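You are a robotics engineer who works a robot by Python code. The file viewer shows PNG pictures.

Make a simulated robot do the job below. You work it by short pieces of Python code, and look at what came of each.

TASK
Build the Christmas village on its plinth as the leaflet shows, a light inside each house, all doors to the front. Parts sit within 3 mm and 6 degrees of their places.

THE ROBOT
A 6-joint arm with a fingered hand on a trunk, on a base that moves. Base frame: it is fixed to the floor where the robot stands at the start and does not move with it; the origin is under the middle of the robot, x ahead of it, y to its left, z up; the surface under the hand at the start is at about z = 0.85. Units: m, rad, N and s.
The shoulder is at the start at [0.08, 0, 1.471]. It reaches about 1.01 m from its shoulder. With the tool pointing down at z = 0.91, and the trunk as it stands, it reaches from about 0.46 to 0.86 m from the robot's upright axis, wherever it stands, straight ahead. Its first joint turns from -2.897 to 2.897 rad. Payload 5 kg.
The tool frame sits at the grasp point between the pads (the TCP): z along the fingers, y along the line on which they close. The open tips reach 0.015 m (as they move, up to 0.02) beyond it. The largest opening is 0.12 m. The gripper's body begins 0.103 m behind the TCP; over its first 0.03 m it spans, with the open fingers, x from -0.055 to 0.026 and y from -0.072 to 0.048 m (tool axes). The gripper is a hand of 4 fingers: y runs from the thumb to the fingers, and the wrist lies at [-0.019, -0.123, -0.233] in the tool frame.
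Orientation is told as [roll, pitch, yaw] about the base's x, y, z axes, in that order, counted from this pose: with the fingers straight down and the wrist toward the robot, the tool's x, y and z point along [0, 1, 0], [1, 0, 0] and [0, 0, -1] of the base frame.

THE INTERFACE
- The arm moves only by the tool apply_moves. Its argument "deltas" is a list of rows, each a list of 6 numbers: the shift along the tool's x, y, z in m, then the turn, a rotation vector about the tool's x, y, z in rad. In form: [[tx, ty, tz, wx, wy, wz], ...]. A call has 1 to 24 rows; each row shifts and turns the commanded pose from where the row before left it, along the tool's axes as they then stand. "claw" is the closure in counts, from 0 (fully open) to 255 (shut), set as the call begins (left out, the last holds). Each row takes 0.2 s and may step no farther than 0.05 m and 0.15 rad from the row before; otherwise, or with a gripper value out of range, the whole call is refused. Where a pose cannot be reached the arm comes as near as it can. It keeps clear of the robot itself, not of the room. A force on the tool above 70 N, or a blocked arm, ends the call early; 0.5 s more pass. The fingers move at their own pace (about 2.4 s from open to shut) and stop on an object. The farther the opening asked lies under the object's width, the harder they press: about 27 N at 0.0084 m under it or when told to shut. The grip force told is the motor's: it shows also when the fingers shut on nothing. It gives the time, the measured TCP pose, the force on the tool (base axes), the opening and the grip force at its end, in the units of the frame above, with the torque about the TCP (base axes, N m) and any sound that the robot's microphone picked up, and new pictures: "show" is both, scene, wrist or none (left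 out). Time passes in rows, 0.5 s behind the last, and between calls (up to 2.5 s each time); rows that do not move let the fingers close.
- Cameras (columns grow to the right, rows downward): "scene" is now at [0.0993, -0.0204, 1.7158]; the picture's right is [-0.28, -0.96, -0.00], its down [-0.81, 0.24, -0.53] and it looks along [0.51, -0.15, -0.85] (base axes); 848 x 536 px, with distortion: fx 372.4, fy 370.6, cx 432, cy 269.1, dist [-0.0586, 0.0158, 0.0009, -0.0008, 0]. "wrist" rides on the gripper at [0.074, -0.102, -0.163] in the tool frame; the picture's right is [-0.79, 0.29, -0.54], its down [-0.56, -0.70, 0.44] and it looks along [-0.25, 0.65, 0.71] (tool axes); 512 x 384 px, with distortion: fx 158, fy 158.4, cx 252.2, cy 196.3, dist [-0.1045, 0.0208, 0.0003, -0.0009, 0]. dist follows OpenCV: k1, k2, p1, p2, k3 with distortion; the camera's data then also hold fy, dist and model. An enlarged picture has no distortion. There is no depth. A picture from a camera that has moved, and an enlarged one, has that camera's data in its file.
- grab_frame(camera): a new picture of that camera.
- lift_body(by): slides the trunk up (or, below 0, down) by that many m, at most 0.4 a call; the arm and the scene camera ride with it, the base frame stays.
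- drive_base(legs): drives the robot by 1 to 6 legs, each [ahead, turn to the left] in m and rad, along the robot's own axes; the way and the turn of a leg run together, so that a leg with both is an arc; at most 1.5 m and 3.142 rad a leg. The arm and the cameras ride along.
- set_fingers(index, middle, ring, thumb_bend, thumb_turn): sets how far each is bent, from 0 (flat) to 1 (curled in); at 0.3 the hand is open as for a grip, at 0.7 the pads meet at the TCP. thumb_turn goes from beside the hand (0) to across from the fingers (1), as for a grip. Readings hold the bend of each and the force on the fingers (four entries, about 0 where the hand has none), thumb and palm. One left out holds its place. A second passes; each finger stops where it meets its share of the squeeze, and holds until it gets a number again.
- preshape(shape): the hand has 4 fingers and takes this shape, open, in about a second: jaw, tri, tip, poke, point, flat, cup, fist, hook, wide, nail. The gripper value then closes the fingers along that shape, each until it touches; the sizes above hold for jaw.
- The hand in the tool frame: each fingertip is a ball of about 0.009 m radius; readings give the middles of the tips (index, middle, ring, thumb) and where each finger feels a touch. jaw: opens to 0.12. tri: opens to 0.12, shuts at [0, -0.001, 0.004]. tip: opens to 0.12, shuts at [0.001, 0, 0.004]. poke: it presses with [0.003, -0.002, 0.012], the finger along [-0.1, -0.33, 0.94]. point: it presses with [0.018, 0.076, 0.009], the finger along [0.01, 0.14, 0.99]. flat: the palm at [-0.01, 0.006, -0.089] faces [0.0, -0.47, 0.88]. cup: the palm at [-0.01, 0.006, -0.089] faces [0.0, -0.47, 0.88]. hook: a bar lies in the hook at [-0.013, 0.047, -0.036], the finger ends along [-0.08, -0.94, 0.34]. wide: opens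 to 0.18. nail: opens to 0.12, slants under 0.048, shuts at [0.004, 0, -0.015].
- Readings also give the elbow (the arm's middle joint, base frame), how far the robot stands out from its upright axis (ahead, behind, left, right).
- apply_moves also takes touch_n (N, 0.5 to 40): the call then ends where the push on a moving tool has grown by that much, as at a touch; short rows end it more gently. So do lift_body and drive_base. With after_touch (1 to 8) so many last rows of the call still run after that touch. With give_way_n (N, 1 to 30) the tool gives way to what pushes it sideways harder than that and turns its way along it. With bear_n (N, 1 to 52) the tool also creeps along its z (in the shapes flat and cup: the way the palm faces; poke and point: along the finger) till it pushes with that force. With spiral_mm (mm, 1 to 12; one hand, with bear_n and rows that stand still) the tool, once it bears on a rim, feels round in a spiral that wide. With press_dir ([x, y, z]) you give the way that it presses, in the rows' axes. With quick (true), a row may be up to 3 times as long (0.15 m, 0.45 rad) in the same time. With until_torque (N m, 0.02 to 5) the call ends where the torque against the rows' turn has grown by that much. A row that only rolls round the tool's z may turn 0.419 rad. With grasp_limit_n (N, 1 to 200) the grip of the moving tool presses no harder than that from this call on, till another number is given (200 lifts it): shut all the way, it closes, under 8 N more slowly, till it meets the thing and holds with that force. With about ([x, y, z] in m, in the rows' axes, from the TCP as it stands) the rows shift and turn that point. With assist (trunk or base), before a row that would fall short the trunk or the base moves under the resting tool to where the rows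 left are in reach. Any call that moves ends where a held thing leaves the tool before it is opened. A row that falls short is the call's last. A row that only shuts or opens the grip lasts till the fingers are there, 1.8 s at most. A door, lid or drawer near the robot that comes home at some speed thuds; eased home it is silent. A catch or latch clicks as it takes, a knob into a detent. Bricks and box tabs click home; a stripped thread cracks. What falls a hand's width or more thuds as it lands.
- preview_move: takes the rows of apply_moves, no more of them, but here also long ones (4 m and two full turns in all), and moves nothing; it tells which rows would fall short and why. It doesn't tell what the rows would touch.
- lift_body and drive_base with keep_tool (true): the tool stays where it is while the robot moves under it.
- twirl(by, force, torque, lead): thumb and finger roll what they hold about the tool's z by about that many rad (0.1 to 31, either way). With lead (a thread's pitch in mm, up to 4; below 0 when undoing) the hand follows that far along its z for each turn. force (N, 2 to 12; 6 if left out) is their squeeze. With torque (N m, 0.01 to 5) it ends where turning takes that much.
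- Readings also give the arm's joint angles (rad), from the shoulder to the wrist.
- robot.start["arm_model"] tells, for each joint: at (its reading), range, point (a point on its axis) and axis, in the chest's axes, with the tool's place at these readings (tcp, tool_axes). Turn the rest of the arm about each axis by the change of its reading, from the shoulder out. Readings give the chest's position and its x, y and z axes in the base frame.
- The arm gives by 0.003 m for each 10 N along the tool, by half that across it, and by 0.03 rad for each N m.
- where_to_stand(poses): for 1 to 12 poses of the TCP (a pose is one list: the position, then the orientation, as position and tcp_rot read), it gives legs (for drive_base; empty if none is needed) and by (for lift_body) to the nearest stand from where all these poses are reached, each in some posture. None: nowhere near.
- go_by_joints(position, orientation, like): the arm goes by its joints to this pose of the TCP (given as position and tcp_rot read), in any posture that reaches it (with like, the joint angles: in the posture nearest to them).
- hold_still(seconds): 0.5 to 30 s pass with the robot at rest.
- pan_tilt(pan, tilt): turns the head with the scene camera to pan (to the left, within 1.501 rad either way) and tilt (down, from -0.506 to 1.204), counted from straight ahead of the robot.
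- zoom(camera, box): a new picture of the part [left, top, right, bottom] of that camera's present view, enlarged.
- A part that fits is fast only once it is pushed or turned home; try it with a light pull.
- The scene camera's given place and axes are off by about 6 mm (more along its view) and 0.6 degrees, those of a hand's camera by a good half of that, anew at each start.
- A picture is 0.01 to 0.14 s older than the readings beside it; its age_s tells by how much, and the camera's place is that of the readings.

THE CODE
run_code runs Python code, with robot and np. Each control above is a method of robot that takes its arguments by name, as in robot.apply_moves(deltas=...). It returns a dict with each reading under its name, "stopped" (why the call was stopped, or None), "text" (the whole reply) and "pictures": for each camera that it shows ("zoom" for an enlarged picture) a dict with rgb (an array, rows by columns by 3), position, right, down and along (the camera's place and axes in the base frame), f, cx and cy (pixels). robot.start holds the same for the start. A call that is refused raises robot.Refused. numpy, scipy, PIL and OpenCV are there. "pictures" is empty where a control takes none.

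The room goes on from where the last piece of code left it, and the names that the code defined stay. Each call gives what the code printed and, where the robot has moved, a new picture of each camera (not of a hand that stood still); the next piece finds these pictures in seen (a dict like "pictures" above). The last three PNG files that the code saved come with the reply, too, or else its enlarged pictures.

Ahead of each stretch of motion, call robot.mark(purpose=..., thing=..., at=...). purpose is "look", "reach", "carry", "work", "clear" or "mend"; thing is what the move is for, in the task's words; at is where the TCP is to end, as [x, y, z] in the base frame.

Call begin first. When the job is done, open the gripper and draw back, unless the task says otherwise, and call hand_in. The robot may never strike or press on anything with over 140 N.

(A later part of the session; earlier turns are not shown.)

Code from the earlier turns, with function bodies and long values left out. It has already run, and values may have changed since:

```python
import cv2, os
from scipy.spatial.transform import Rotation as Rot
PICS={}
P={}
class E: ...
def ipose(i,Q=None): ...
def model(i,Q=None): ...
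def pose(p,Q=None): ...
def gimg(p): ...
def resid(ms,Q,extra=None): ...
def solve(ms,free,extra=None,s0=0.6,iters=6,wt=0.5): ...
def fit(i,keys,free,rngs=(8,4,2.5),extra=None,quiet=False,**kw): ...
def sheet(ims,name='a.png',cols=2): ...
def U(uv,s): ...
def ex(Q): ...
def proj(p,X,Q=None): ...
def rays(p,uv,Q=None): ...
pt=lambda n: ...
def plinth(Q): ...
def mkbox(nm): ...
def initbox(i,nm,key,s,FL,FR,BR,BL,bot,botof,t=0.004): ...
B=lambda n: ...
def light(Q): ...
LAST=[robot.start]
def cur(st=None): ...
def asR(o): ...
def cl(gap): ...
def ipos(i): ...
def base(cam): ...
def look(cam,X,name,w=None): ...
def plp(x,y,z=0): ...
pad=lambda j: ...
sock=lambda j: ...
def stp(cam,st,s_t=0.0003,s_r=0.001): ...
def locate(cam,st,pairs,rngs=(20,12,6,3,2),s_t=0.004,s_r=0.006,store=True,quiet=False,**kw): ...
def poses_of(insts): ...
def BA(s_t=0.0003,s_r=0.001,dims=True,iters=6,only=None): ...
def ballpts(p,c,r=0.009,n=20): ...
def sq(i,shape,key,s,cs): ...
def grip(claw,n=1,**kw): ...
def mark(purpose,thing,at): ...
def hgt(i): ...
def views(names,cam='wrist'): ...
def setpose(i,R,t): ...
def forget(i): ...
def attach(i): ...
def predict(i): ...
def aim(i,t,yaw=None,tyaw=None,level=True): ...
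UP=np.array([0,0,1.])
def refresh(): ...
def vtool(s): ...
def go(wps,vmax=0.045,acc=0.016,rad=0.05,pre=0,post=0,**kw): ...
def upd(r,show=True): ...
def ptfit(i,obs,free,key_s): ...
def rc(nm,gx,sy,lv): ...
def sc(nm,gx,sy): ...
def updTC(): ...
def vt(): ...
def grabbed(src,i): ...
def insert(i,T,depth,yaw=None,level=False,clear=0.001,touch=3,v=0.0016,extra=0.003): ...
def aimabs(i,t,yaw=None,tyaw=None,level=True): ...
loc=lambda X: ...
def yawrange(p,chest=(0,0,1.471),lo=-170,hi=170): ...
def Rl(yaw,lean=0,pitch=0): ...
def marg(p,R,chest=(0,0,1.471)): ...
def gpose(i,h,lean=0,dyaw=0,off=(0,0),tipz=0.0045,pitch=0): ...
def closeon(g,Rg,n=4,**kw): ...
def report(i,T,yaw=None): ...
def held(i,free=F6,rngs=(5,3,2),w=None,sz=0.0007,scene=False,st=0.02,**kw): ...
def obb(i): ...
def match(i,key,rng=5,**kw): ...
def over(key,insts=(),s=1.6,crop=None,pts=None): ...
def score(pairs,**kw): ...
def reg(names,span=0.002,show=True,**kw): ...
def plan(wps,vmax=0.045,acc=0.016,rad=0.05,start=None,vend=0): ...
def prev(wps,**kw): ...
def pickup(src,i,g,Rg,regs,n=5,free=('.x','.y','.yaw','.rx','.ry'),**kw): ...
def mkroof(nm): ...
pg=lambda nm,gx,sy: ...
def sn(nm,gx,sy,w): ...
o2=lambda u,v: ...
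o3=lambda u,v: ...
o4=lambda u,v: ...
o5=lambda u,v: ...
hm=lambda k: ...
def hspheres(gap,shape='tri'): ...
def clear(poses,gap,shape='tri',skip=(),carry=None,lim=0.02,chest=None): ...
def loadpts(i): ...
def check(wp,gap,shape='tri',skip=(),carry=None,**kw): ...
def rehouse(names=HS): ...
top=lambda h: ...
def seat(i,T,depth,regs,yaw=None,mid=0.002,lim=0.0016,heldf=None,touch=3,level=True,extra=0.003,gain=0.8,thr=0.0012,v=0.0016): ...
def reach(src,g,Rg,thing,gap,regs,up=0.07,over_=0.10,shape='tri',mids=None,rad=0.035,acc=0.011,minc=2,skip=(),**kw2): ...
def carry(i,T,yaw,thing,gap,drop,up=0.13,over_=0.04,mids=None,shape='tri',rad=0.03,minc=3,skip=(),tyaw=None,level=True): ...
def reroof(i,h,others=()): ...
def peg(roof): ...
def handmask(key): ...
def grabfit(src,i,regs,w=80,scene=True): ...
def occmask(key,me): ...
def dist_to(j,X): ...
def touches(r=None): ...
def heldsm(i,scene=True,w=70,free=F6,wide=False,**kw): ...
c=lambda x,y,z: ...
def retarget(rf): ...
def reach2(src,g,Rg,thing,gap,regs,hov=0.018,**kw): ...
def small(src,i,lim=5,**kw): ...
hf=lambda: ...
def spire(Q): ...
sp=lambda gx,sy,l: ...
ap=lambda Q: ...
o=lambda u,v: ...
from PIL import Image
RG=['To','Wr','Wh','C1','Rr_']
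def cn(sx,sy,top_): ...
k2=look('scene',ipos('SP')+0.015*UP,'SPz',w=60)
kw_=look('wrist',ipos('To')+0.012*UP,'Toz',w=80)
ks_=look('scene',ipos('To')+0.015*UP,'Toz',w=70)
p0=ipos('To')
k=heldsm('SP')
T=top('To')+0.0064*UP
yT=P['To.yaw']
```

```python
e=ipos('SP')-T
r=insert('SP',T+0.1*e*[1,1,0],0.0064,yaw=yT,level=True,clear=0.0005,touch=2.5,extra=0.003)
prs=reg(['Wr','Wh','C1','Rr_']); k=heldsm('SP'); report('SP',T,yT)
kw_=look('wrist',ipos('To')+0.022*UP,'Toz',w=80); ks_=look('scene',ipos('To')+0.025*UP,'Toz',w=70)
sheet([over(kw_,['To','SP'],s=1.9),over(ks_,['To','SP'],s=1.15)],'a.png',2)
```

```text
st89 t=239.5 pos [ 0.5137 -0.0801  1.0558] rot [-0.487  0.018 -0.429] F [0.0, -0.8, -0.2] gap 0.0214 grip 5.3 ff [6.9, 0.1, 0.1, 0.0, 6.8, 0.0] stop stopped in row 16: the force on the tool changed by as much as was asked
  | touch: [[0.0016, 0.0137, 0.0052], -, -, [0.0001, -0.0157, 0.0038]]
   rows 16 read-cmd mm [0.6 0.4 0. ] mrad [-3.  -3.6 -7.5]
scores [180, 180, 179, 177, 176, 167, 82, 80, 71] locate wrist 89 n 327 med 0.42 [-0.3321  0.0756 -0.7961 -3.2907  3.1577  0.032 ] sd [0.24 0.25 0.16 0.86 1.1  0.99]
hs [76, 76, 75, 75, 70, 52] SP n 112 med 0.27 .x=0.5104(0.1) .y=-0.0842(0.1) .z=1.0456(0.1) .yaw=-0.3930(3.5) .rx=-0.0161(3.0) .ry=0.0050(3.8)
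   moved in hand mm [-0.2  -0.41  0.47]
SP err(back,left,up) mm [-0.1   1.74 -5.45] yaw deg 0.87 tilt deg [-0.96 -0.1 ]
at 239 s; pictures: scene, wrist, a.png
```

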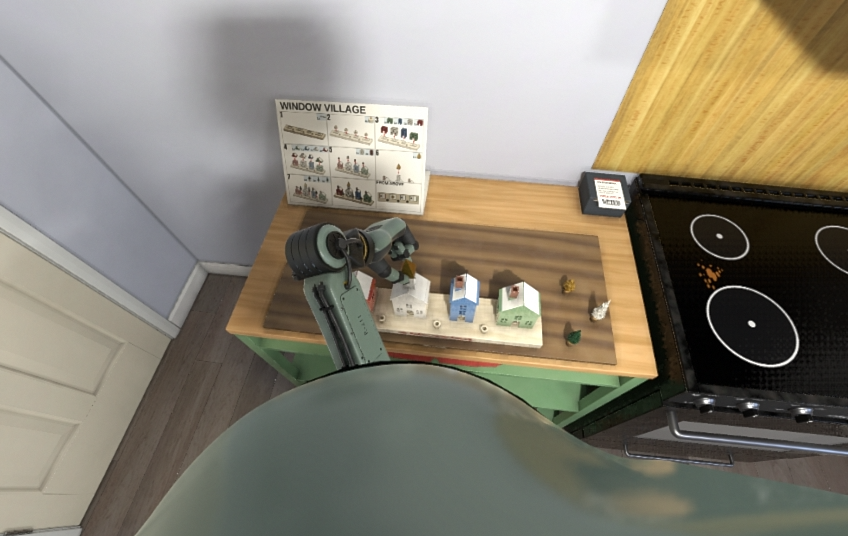

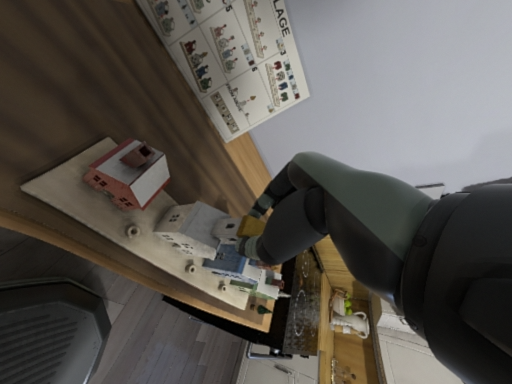

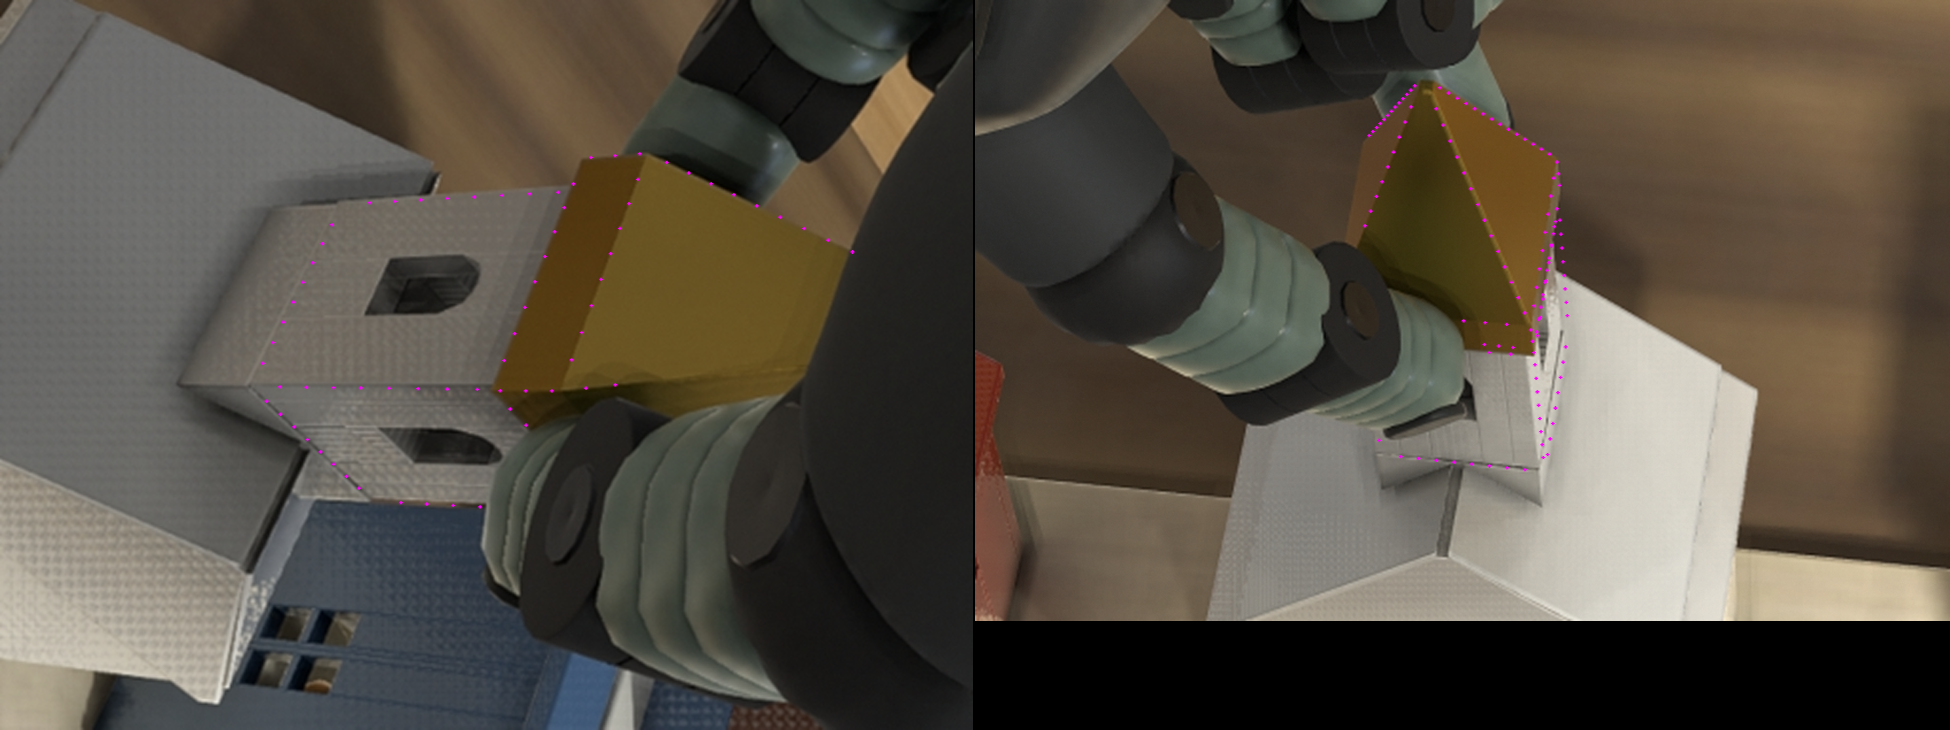

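```python
Rp,tp=ipose('pl')
def rel(i,j,dy=0): return np.round(((ipos(i)-pad(j))@Rp-[0,dy,0])*1000,2), round(np.degrees(P[i+'.yaw']-P['pl.yaw']),2)
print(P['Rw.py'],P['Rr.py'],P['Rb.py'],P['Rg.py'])
for i in ['Wh','Wr','To','SP']: print(i,rel(i,2))
for i,j in [('Rd',1),('Rr_',1),('Bl',3),('Br',3),('G',4),('Gr',4)]: print(i,rel(i,j))
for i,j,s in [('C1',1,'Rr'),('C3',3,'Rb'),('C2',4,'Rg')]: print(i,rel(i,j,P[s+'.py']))
```

```text
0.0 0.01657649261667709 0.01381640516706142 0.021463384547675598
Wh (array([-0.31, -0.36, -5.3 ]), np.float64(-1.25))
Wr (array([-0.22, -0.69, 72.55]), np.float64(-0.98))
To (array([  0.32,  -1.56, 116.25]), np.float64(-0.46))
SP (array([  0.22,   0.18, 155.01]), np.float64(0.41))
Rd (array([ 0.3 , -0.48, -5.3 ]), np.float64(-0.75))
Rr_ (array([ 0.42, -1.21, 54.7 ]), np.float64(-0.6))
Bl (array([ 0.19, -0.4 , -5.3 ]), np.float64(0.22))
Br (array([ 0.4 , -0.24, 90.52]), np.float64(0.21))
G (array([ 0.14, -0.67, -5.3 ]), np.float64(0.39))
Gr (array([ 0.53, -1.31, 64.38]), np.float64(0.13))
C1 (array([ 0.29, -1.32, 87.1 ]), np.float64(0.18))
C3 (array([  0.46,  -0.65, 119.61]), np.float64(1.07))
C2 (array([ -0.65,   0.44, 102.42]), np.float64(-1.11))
at 239 s; pictures: none, as the robot has not moved
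```

```python
TP={'tgold':np.array([0.4454,-0.4756,0.9318]),'twhite':np.array([0.3558,-0.5075,0.971]),'tgreen':np.array([0.3164,-0.4216,0.9465])}
kk=[look('scene',np.r_[v[:2],(v[2]+P['zb'])/2],n,w=60) for n,v in TP.items()]
kl=look('scene',sock(3),'so3',w=60)
sheet([over(k,s=1.15) for k in kk+[kl]],'a.png',2)
sheet([over(k,s=1.25) for k in ['w79_tgold','w79_twhite','w79_tgreen','w51_tgold','w18_tgold','w21_tgreen','w21_twhite']],'b.png',3)
print([k for k in PICS if 'tg' in k or 'twh' in k or 'tree' in k])
```

```text
['s2_trees', 'w18_tgold', 'w21_tgreen', 'w21_twhite', 'w51_tgold', 'w79_tgold', 'w79_twhite', 'w79_tgreen', 's89_tgold', 's89_twhite', 's89_tgreen']
at 239 s; pictures: a.png, b.png
```

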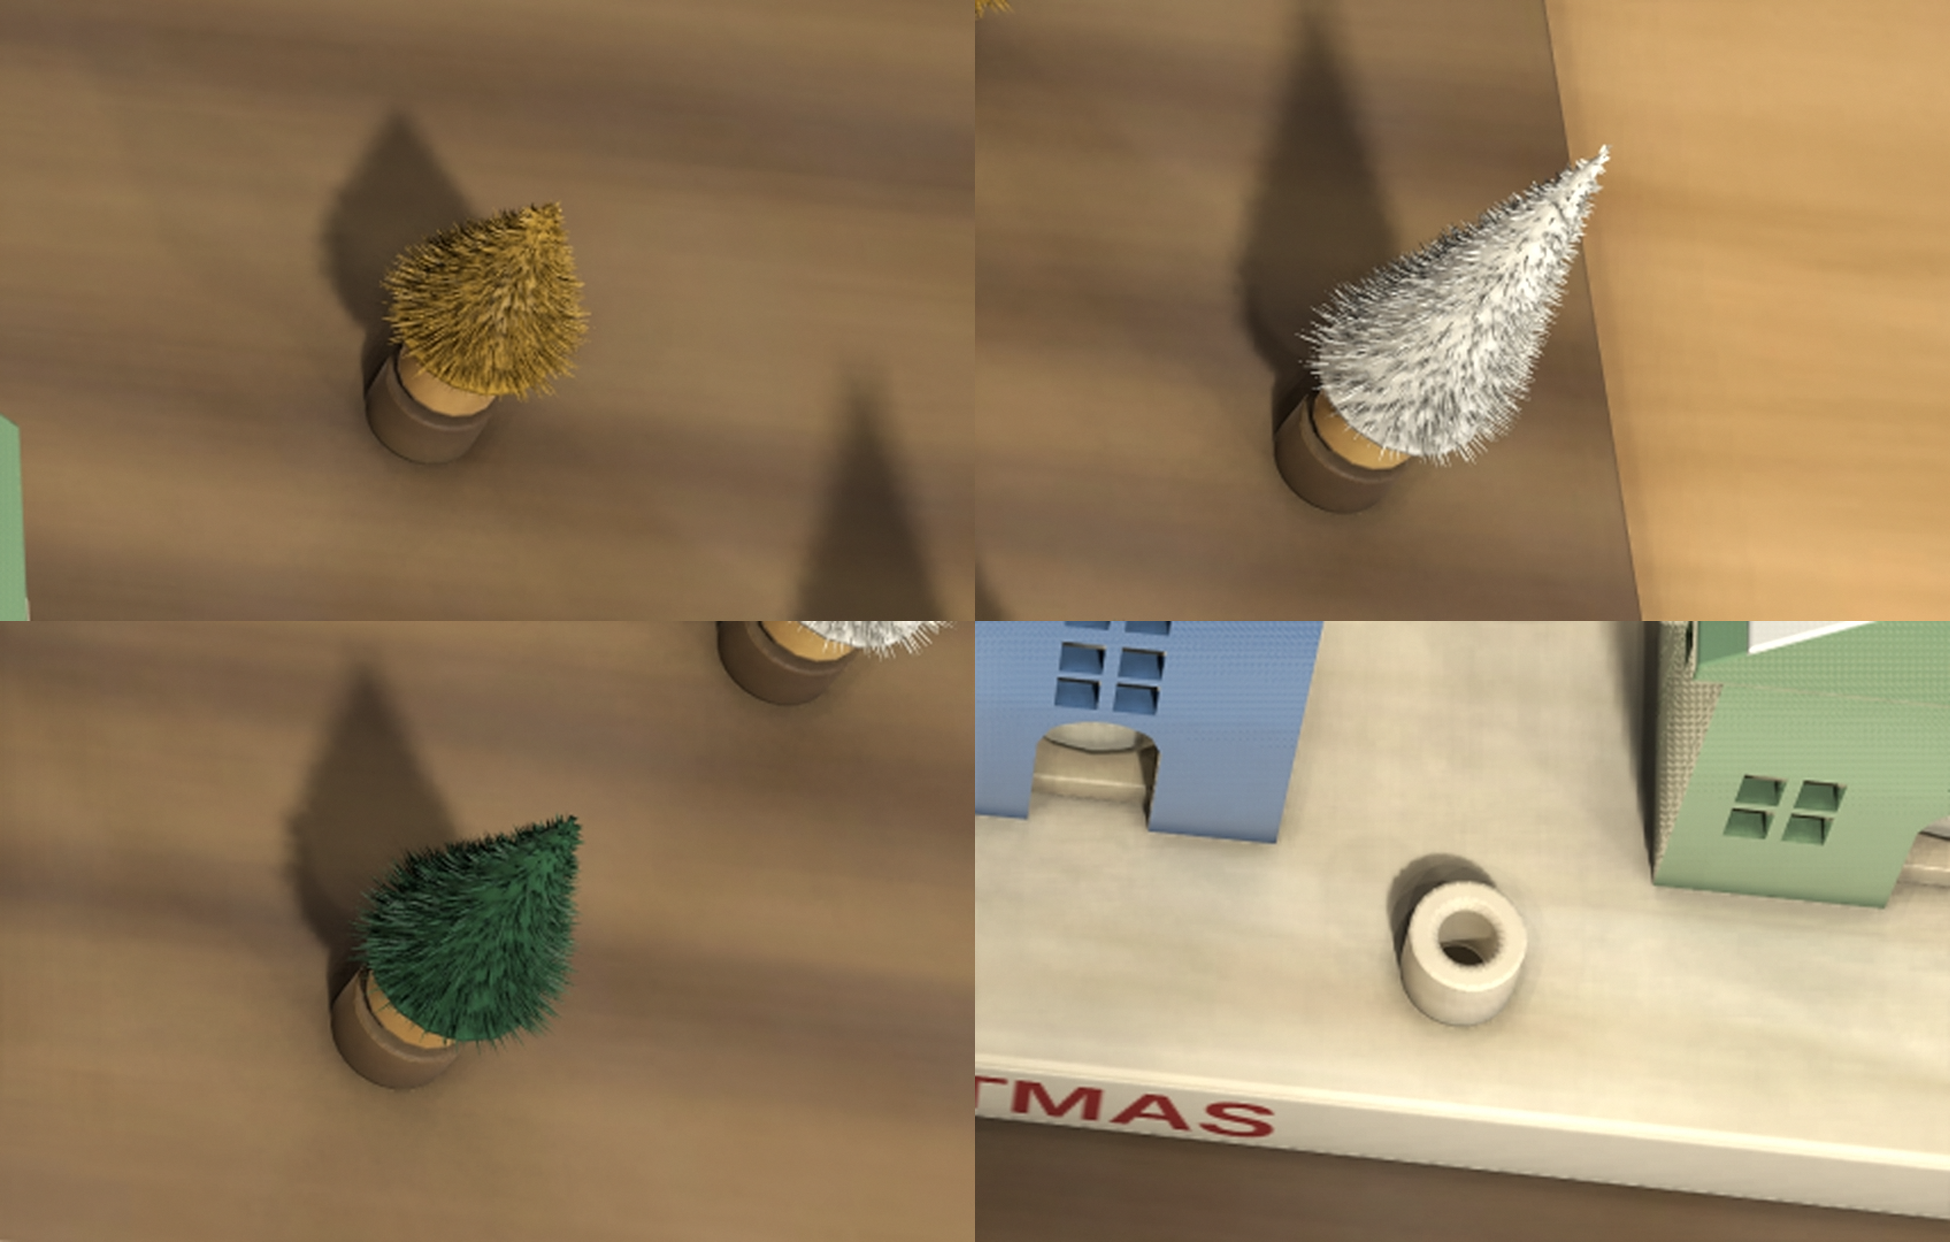

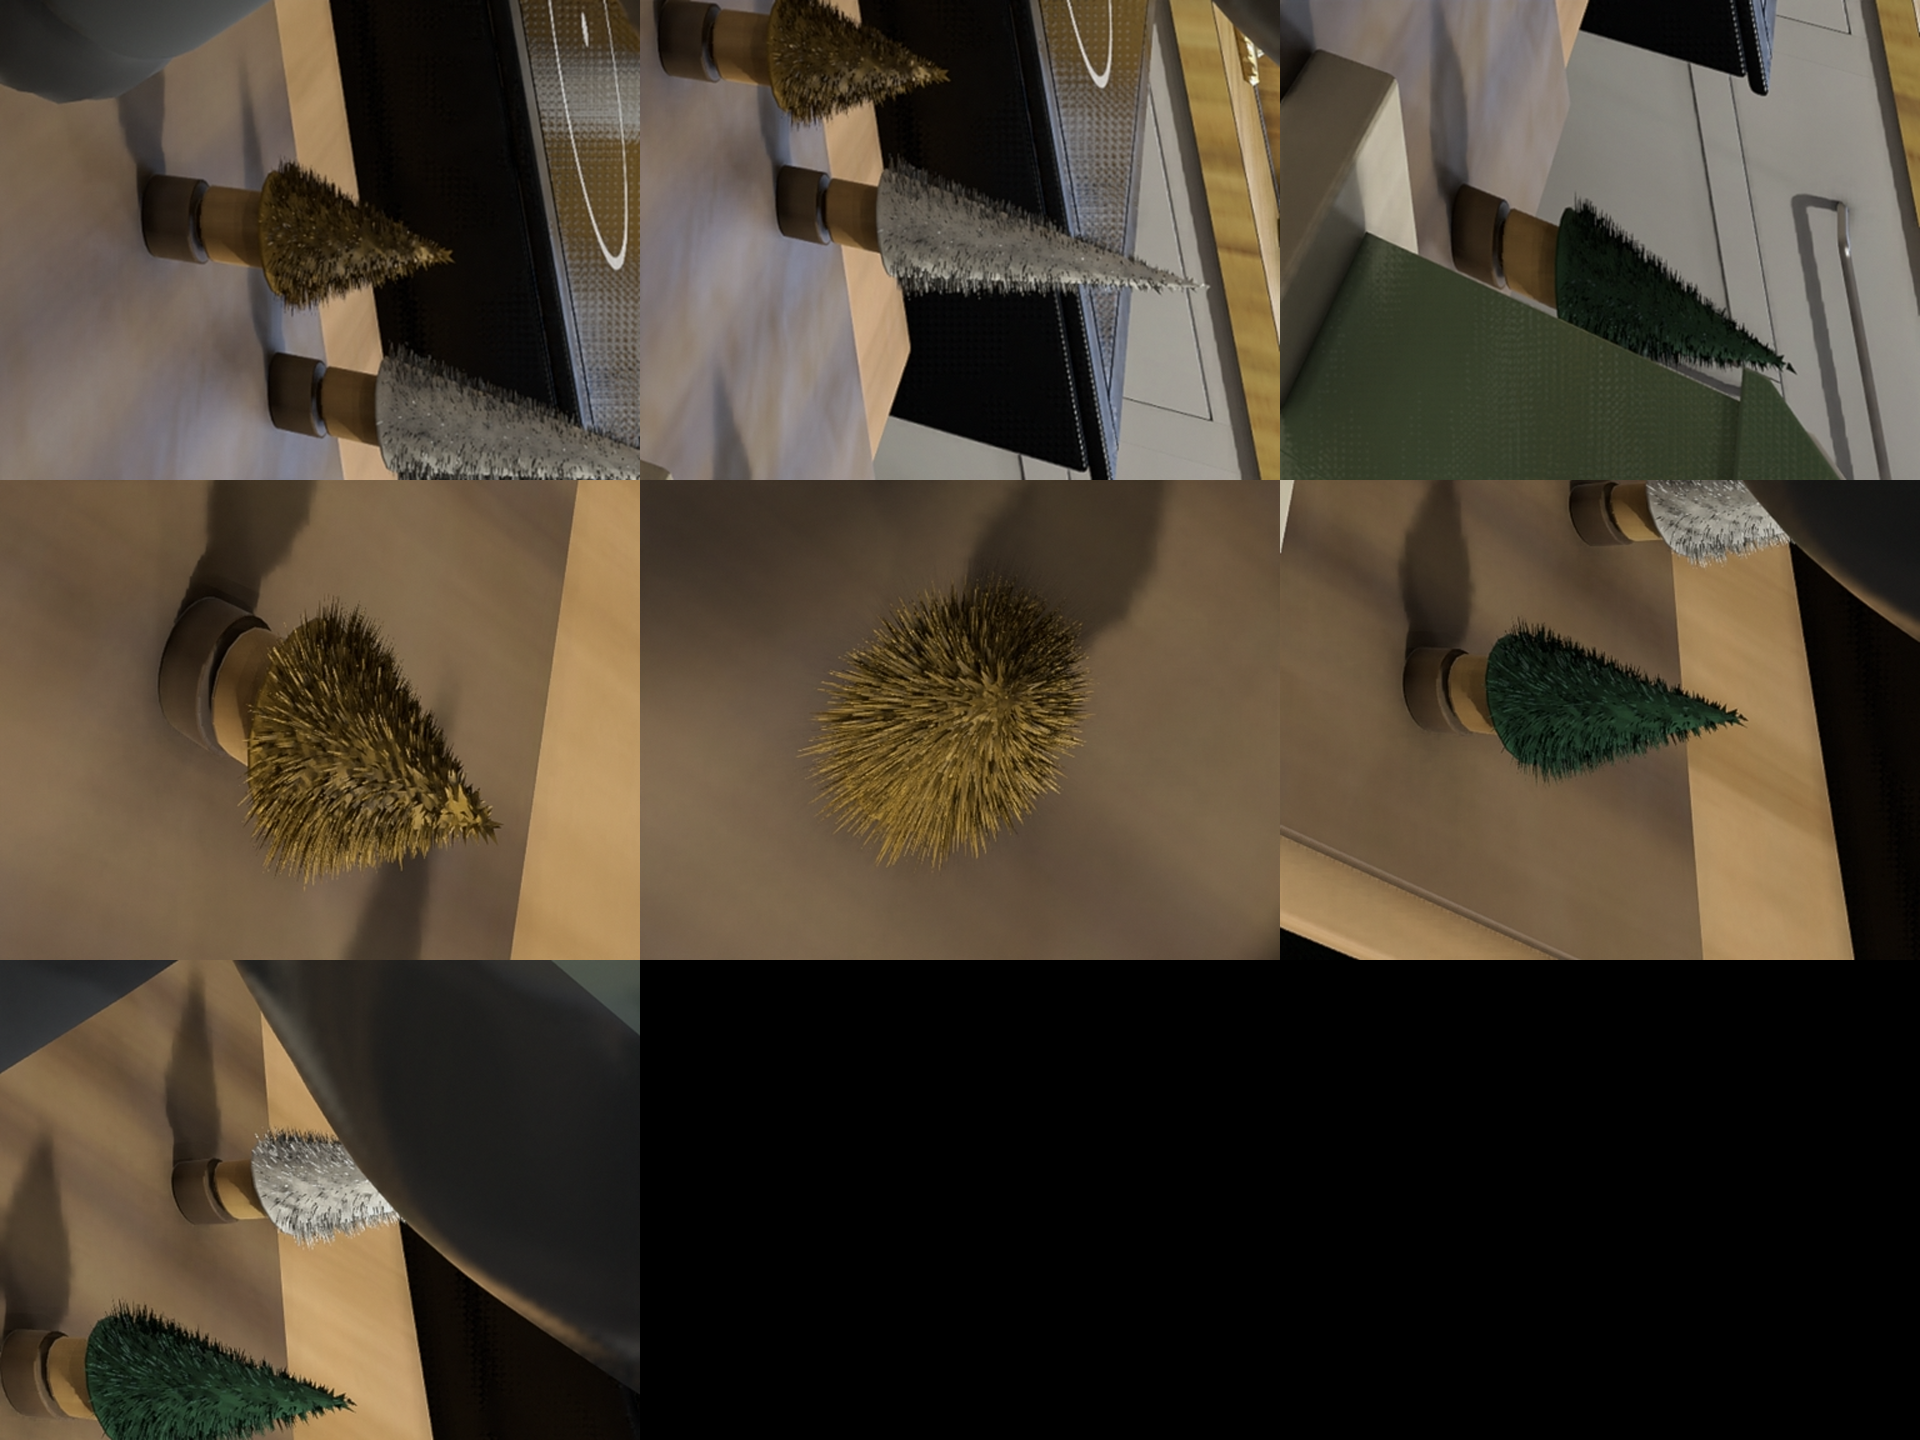

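```python
from scipy.optimize import least_squares
from scipy.ndimage import map_coordinates, gaussian_filter
TR=dict(rh=0.0095,hh=0.012,rt=0.008,ht=0.014,rc=0.014,rp=0.0035,lp=0.011,z0=0.012)
TS={n:dict(x=v[0],y=v[1],rx=0.,ry=0.,dz=0.,hx=v[0],hy=v[1],H=v[2]-P['zb']-0.012) for n,v in TP.items()}
def tpose(s,D):
    return Rot.from_rotvec([s['rx'],s['ry'],0]).as_matrix(),np.array([s['x'],s['y'],P['zb']+D['z0']+s['dz']])
def revol(R,t,o,items):
    # items: ('c',r,z,halfangle,n) near-side arcs ; ('s',r,z0,z1,n) silhouettes -> points, tangents, tags
    a=(o-t)@R; ph=np.arctan2(a[1],a[0]); d=np.hypot(a[0],a[1]); X=[];Tn=[];G=[]
    for it in items:
        if it[0]=='c':
            _,r,z,ha,n,tag=it; th=ph+np.linspace(-ha,ha,n)
            X+=list(np.c_[r*np.cos(th),r*np.sin(th),0*th+z]); Tn+=list(np.c_[-np.sin(th),np.cos(th),0*th]); G+=[tag]*n
        else:
            _,r,z0,z1,n,tag=it; b=np.arccos(min(r/d,1))
            for sg in (1,-1):
                for z in np.linspace(z0,z1,n): X.append([r*np.cos(ph+sg*b),r*np.sin(ph+sg*b),z]); Tn.append([0,0,1.]); G.append(tag)
    return np.array(X)@R.T+t,np.array(Tn)@R.T,np.array(G)
def tmodel(key,s,D,holder=True,pegv=False):
    o,_=pose(PICS[key]); R,t=tpose(s,D)
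    it=[('c',D['rt'],0,1.35,12,'tb'),('s',D['rt'],0.001,D['ht']-0.001,8,'ts'),('c',D['rc'],D['ht'],1.1,14,'cb')]
    if pegv: it+=[('s',D['rp'],-D['lp']+.002,-0.001,7,'ps'),('c',D['rp'],-D['lp'],1.0,5,'pb')]
    X,Tn,G=revol(R,t,o,it)
    # hidden behind the cone base disc / trunk base disc
    a=(o-t)@R; L=(X-t)@R; ok=np.ones(len(X),bool)
    for r,z in ((D['rc']+.001,D['ht']),(D['rt']+.0003,0)):
        f=(z-L[:,2])/(a[2]-L[:,2]); q=L[:,:2]+f[:,None]*(a[:2]-L[:,:2]); ok&=~((L[:,2]<z-1e-5)&(f>0)&(np.linalg.norm(q,axis=1)<r))
    if holder:
        X2,T2,G2=revol(np.eye(3),np.array([s['hx'],s['hy'],P['zb']]),o,[('c',D['rh'],0,1.35,14,'hb'),('c',D['rh'],D['hh'],1.35,12,'ht'),('s',D['rh'],.001,D['hh']-.001,5,'hs')])
        L=(X2-t)@R; f=(D['ht']-L[:,2])/(a[2]-L[:,2]); q=L[:,:2]+f[:,None]*(a[:2]-L[:,:2]); ok2=np.linalg.norm(q,axis=1)>D['rc']+.001
        X,Tn,G,ok=np.r_[X,X2],np.r_[Tn,T2],np.r_[G,G2],np.r_[ok,ok2]
    return X,Tn,G,ok
def tover(key,s,D,sc=1.5,crop=None,**kw):
    X,_,_,ok=tmodel(key,s,D,**kw); R,t=tpose(s,D); pts=np.r_[X[ok],[t+R[:,2]*s['H']]]
    p=PICS[key]; uv=proj(p,pts); im=p['rgb']
    im=cv2.resize(np.uint8(255*(im/255.)**0.7),None,fx=sc,fy=sc,interpolation=cv2.INTER_CUBIC)
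    for a in uv: cv2.circle(im,tuple(int(round(((c+.5)*sc-.5)*8)) for c in a),10,(255,0,255),-1,cv2.LINE_AA,3)
    if crop:
        c=(proj(p,t+R[:,2]*0.008)[0]*sc).astype(int); x0=int(np.clip(c[0]-crop//2,0,max(im.shape[1]-crop,0))); y0=int(np.clip(c[1]-crop//2,0,max(im.shape[0]-crop,0))); im=im[y0:y0+crop,x0:x0+crop]
    return im
V={'tgold':['s89_tgold','w79_tgold','w51_tgold'],'twhite':['s89_twhite','w79_twhite','w21_twhite'],'tgreen':['s89_tgreen','w79_tgreen','w21_tgreen']}
sheet([tover(k,TS[n],TR,sc=3 if k!='w51_tgold' else 2,crop=620) for n in V for k in V[n]],'a.png',3)
```

```text
at 239 s; pictures: a.png
```

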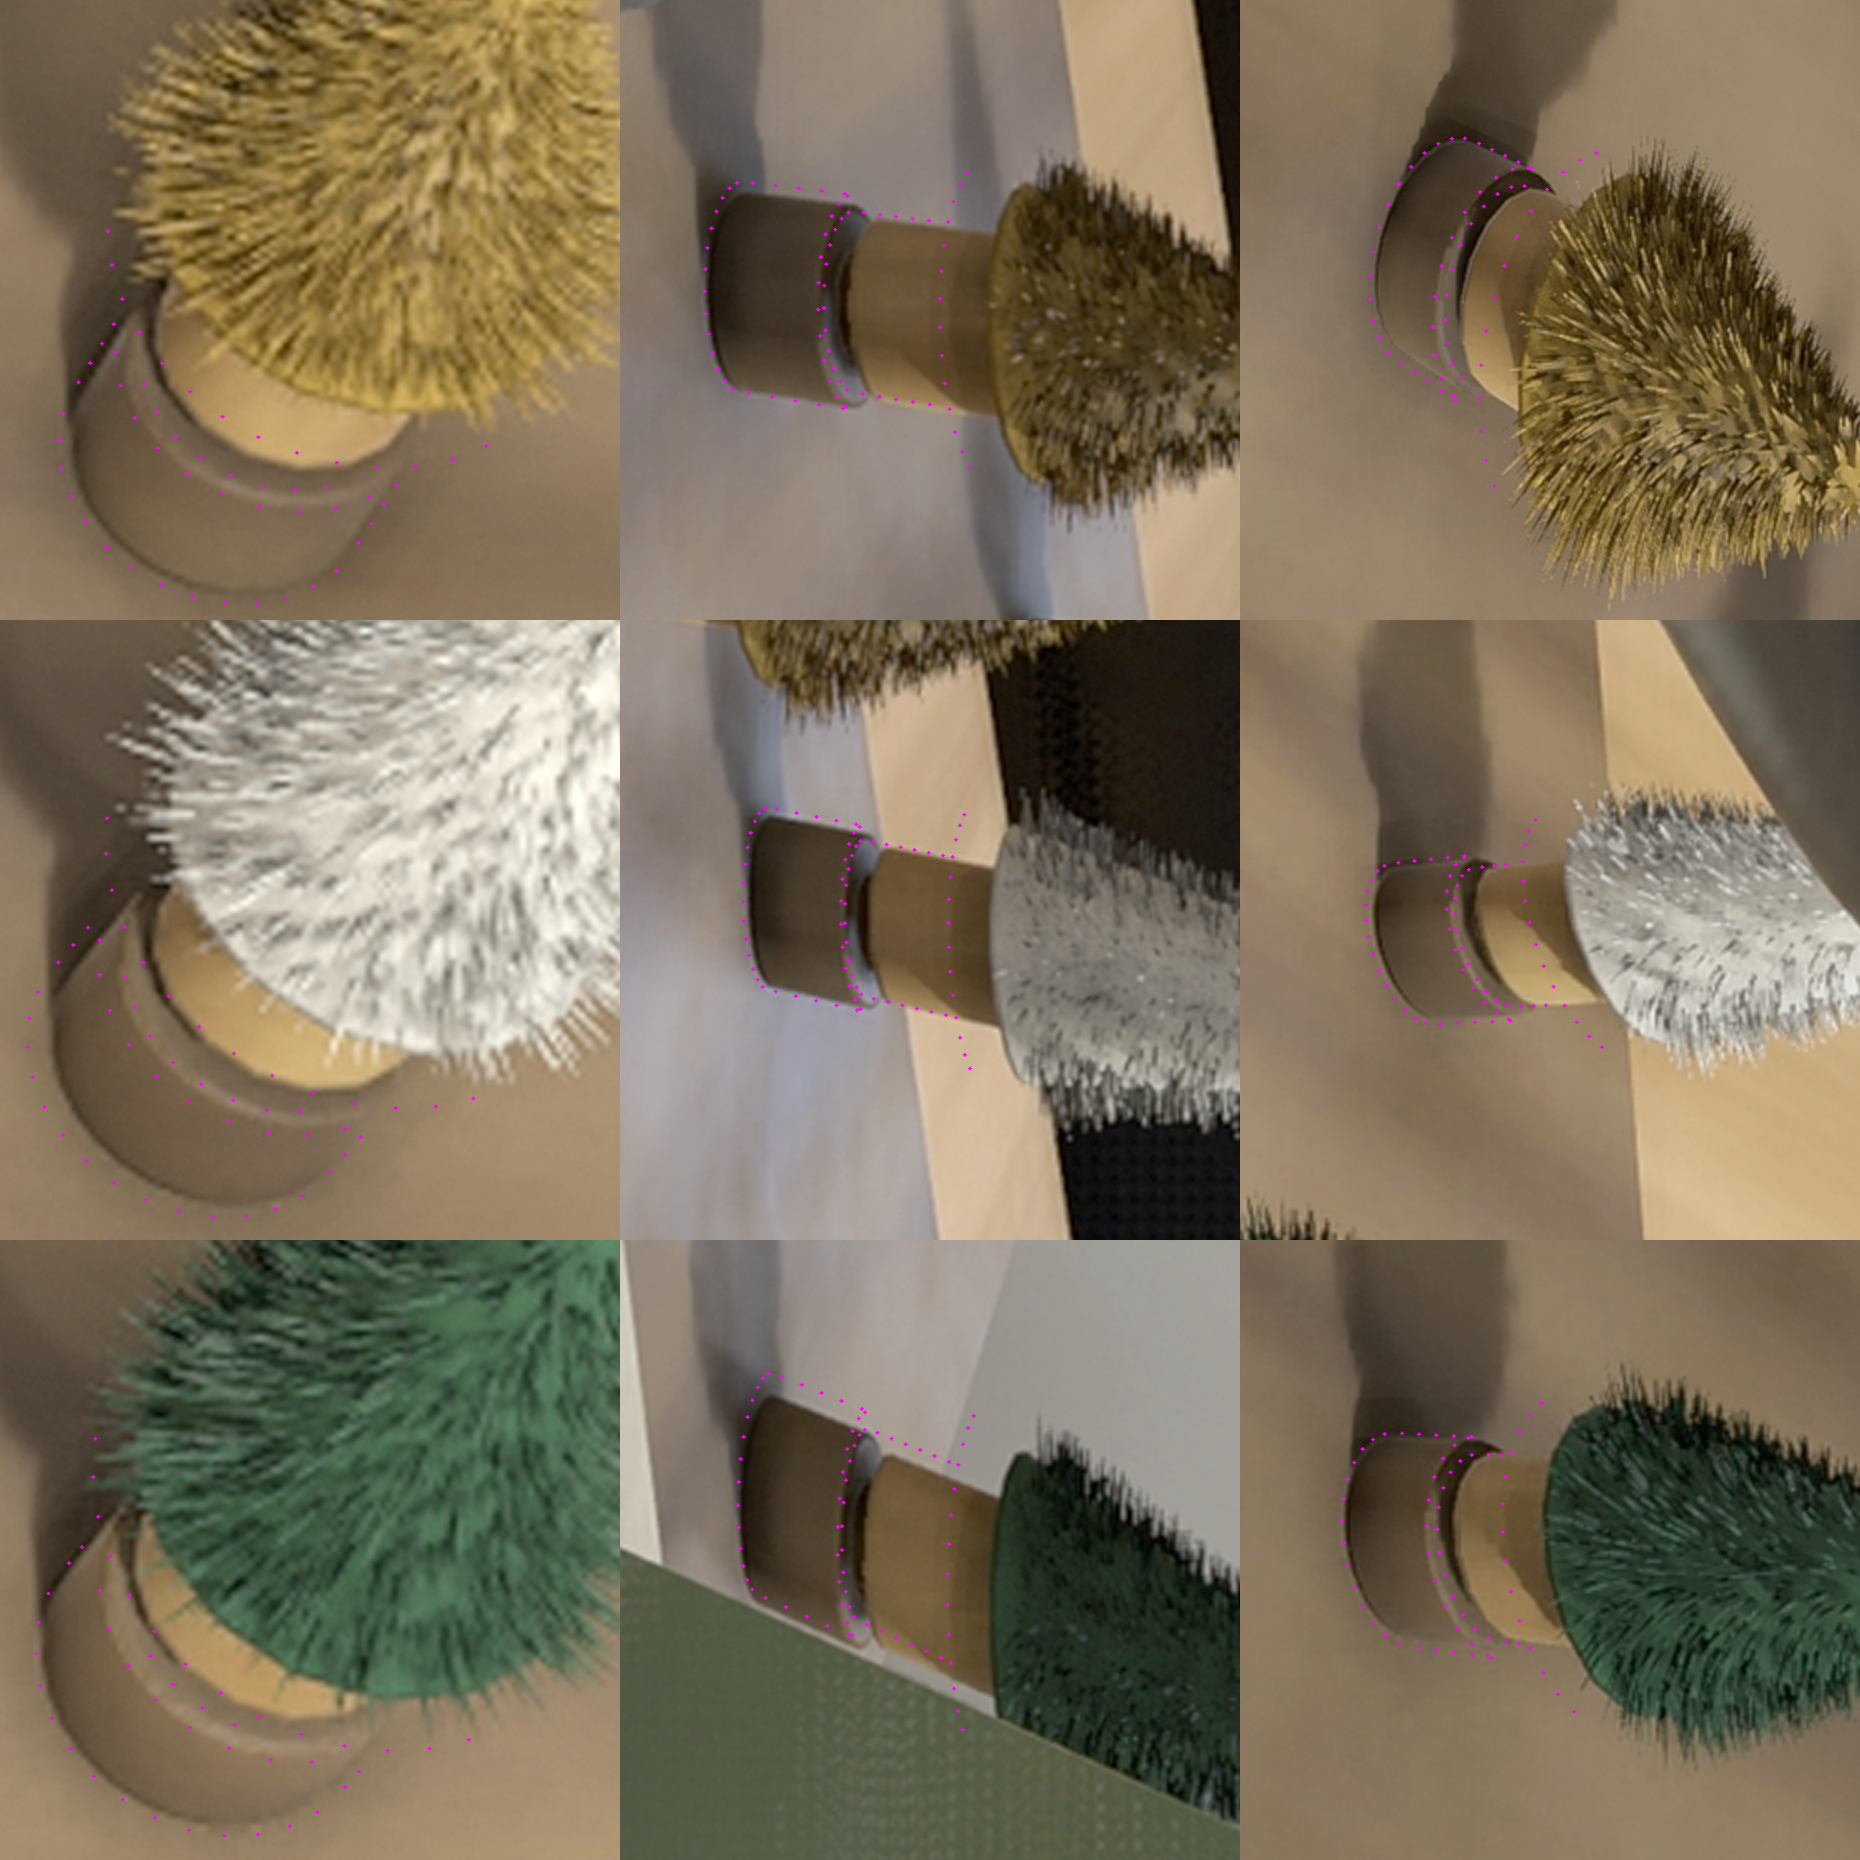

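```python
_G={}
def gimg(key):
    if key not in _G: _G[key]=[gaussian_filter((PICS[key]['rgb'][...,c]/255.)**0.6*255,0.9) for c in range(3)]
    return _G[key]
def tmatch(key,s,D,rng,thr=1.2,tags=None,mask=None,**kw):
    X,Tn,G,ok=tmodel(key,s,D,**kw); p=PICS[key]; uv=proj(p,X); t=proj(p,X+Tn*2e-4)-uv; t/=np.linalg.norm(t,axis=1)[:,None]; n=np.c_[-t[:,1],t[:,0]]
    ss=np.arange(-rng-1,rng+1.01,0.25); Hh,W=p['rgb'].shape[:2]
    ok=ok&(uv[:,0]>3)&(uv[:,0]<W-4)&(uv[:,1]>3)&(uv[:,1]<Hh-4)
    if tags: ok&=np.isin(G,tags)
    if mask is not None: ok&=mask(key,uv,X)
    g=0
    for ch in gimg(key):
        pr=np.mean([map_coordinates(ch,[(uv[:,1]+a*t[:,1])[:,None]+n[:,1:]*ss,(uv[:,0]+a*t[:,0])[:,None]+n[:,:1]*ss],order=1,mode='nearest') for a in (-1.5,0,1.5)],0)
        g=g+np.gradient(pr,0.25,axis=1)**2
    g=np.sqrt(g/3); w=g*np.exp(-.5*(ss/(rng*.8))**2); pk=np.zeros_like(g,bool); pk[:,1:-1]=(g[:,1:-1]>=g[:,2:])&(g[:,1:-1]>=g[:,:-2]); w=np.where(pk&(abs(ss)<=rng),w,0)
    j=w.argmax(1); ok&=(w.max(1)>0)&(g[np.arange(len(j)),j]>thr)
    return ok,uv+n*ss[j][:,None],n
def tfit(jobs,freeS,freeD,rngs=(6,4,2.5,2),extra=None,quiet=False,**kw):
    # jobs: [(state dict,key)]
    states=[]; [states.append(s) for s,_ in jobs if not any(s is q for q in states)]
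    mk={k:v for k,v in kw.items() if k in('holder','pegv')}
    ref=[(s,k) for s in states for k in freeS]+[(TR,k) for k in freeD]; sc=np.array([0.02 if k in('rx','ry') else 0.001 for _,k in ref])
    x00=np.array([d[k] for d,k in ref])
    for rng in rngs:
        M=[tmatch(k,s,TR,rng,**kw) for s,k in jobs]; x0=np.array([d[k] for d,k in ref])
        def f(x):
            for (d,k),v in zip(ref,x0+x*sc): d[k]=float(v)
            r=[((proj(PICS[k],tmodel(k,s,TR,**mk)[0])-m[1])*m[2]).sum(1)[m[0]] for (s,k),m in zip(jobs,M)]
            return np.concatenate(r+[(x0+x*sc-x00)/sc*0.15]+([extra()] if extra else []))
        o=least_squares(f,np.zeros(len(ref)),loss='cauchy',f_scale=0.6,diff_step=None); r=f(o.x)
    n=sum(m[0].sum() for m in M); sd=np.sqrt(np.diag(np.linalg.inv(o.jac.T@o.jac+1e-9*np.eye(len(ref)))))*0.6*sc
    if not quiet: print('n',n,'med %.2f'%np.median(abs(r[:n])),' '.join(f"{k}={d[k]:.4f}({e*1000:.1f})" for (d,k),e in zip(ref,sd)))
    return float(np.exp(-.5*(r[:n]/.5)**2).sum())
TR.update(z0=0.0148,ht=0.0175,rc=0.013,rh=0.009,hh=0.0125)
for n,(dx,dy) in dict(tgold=(0,0),twhite=(0.0003,-0.0007),tgreen=(0,0)).items():
    for a,b in (('x',dx),('hx',dx),('y',dy),('hy',dy)): TS[n][a]+=b
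jobs=[(TS[n],k) for n in V for k in V[n] if k!='w79_tgreen']
tfit(jobs,['x','y','hx','hy'],['z0','ht','rc','rh','hh','rt'])
sheet([tover(k,TS[n],TR,sc=3 if k!='w51_tgold' else 2,crop=620) for n in V for k in V[n]],'a.png',3)
```

```text
n 506 med 0.47 x=0.4455(0.0) y=-0.4757(0.1) hx=0.4456(0.0) hy=-0.4758(0.0) x=0.3558(0.1) y=-0.5085(0.1) hx=0.3558(0.0) hy=-0.5085(0.0) x=0.3166(0.0) y=-0.4213(0.1) hx=0.3166(0.0) hy=-0.4214(0.0) z0=0.0146(0.1) ht=0.0158(0.1) rc=0.0127(0.1) rh=0.0090(0.0) hh=0.0115(0.1) rt=0.0079(0.0)
at 239 s; pictures: a.png
```

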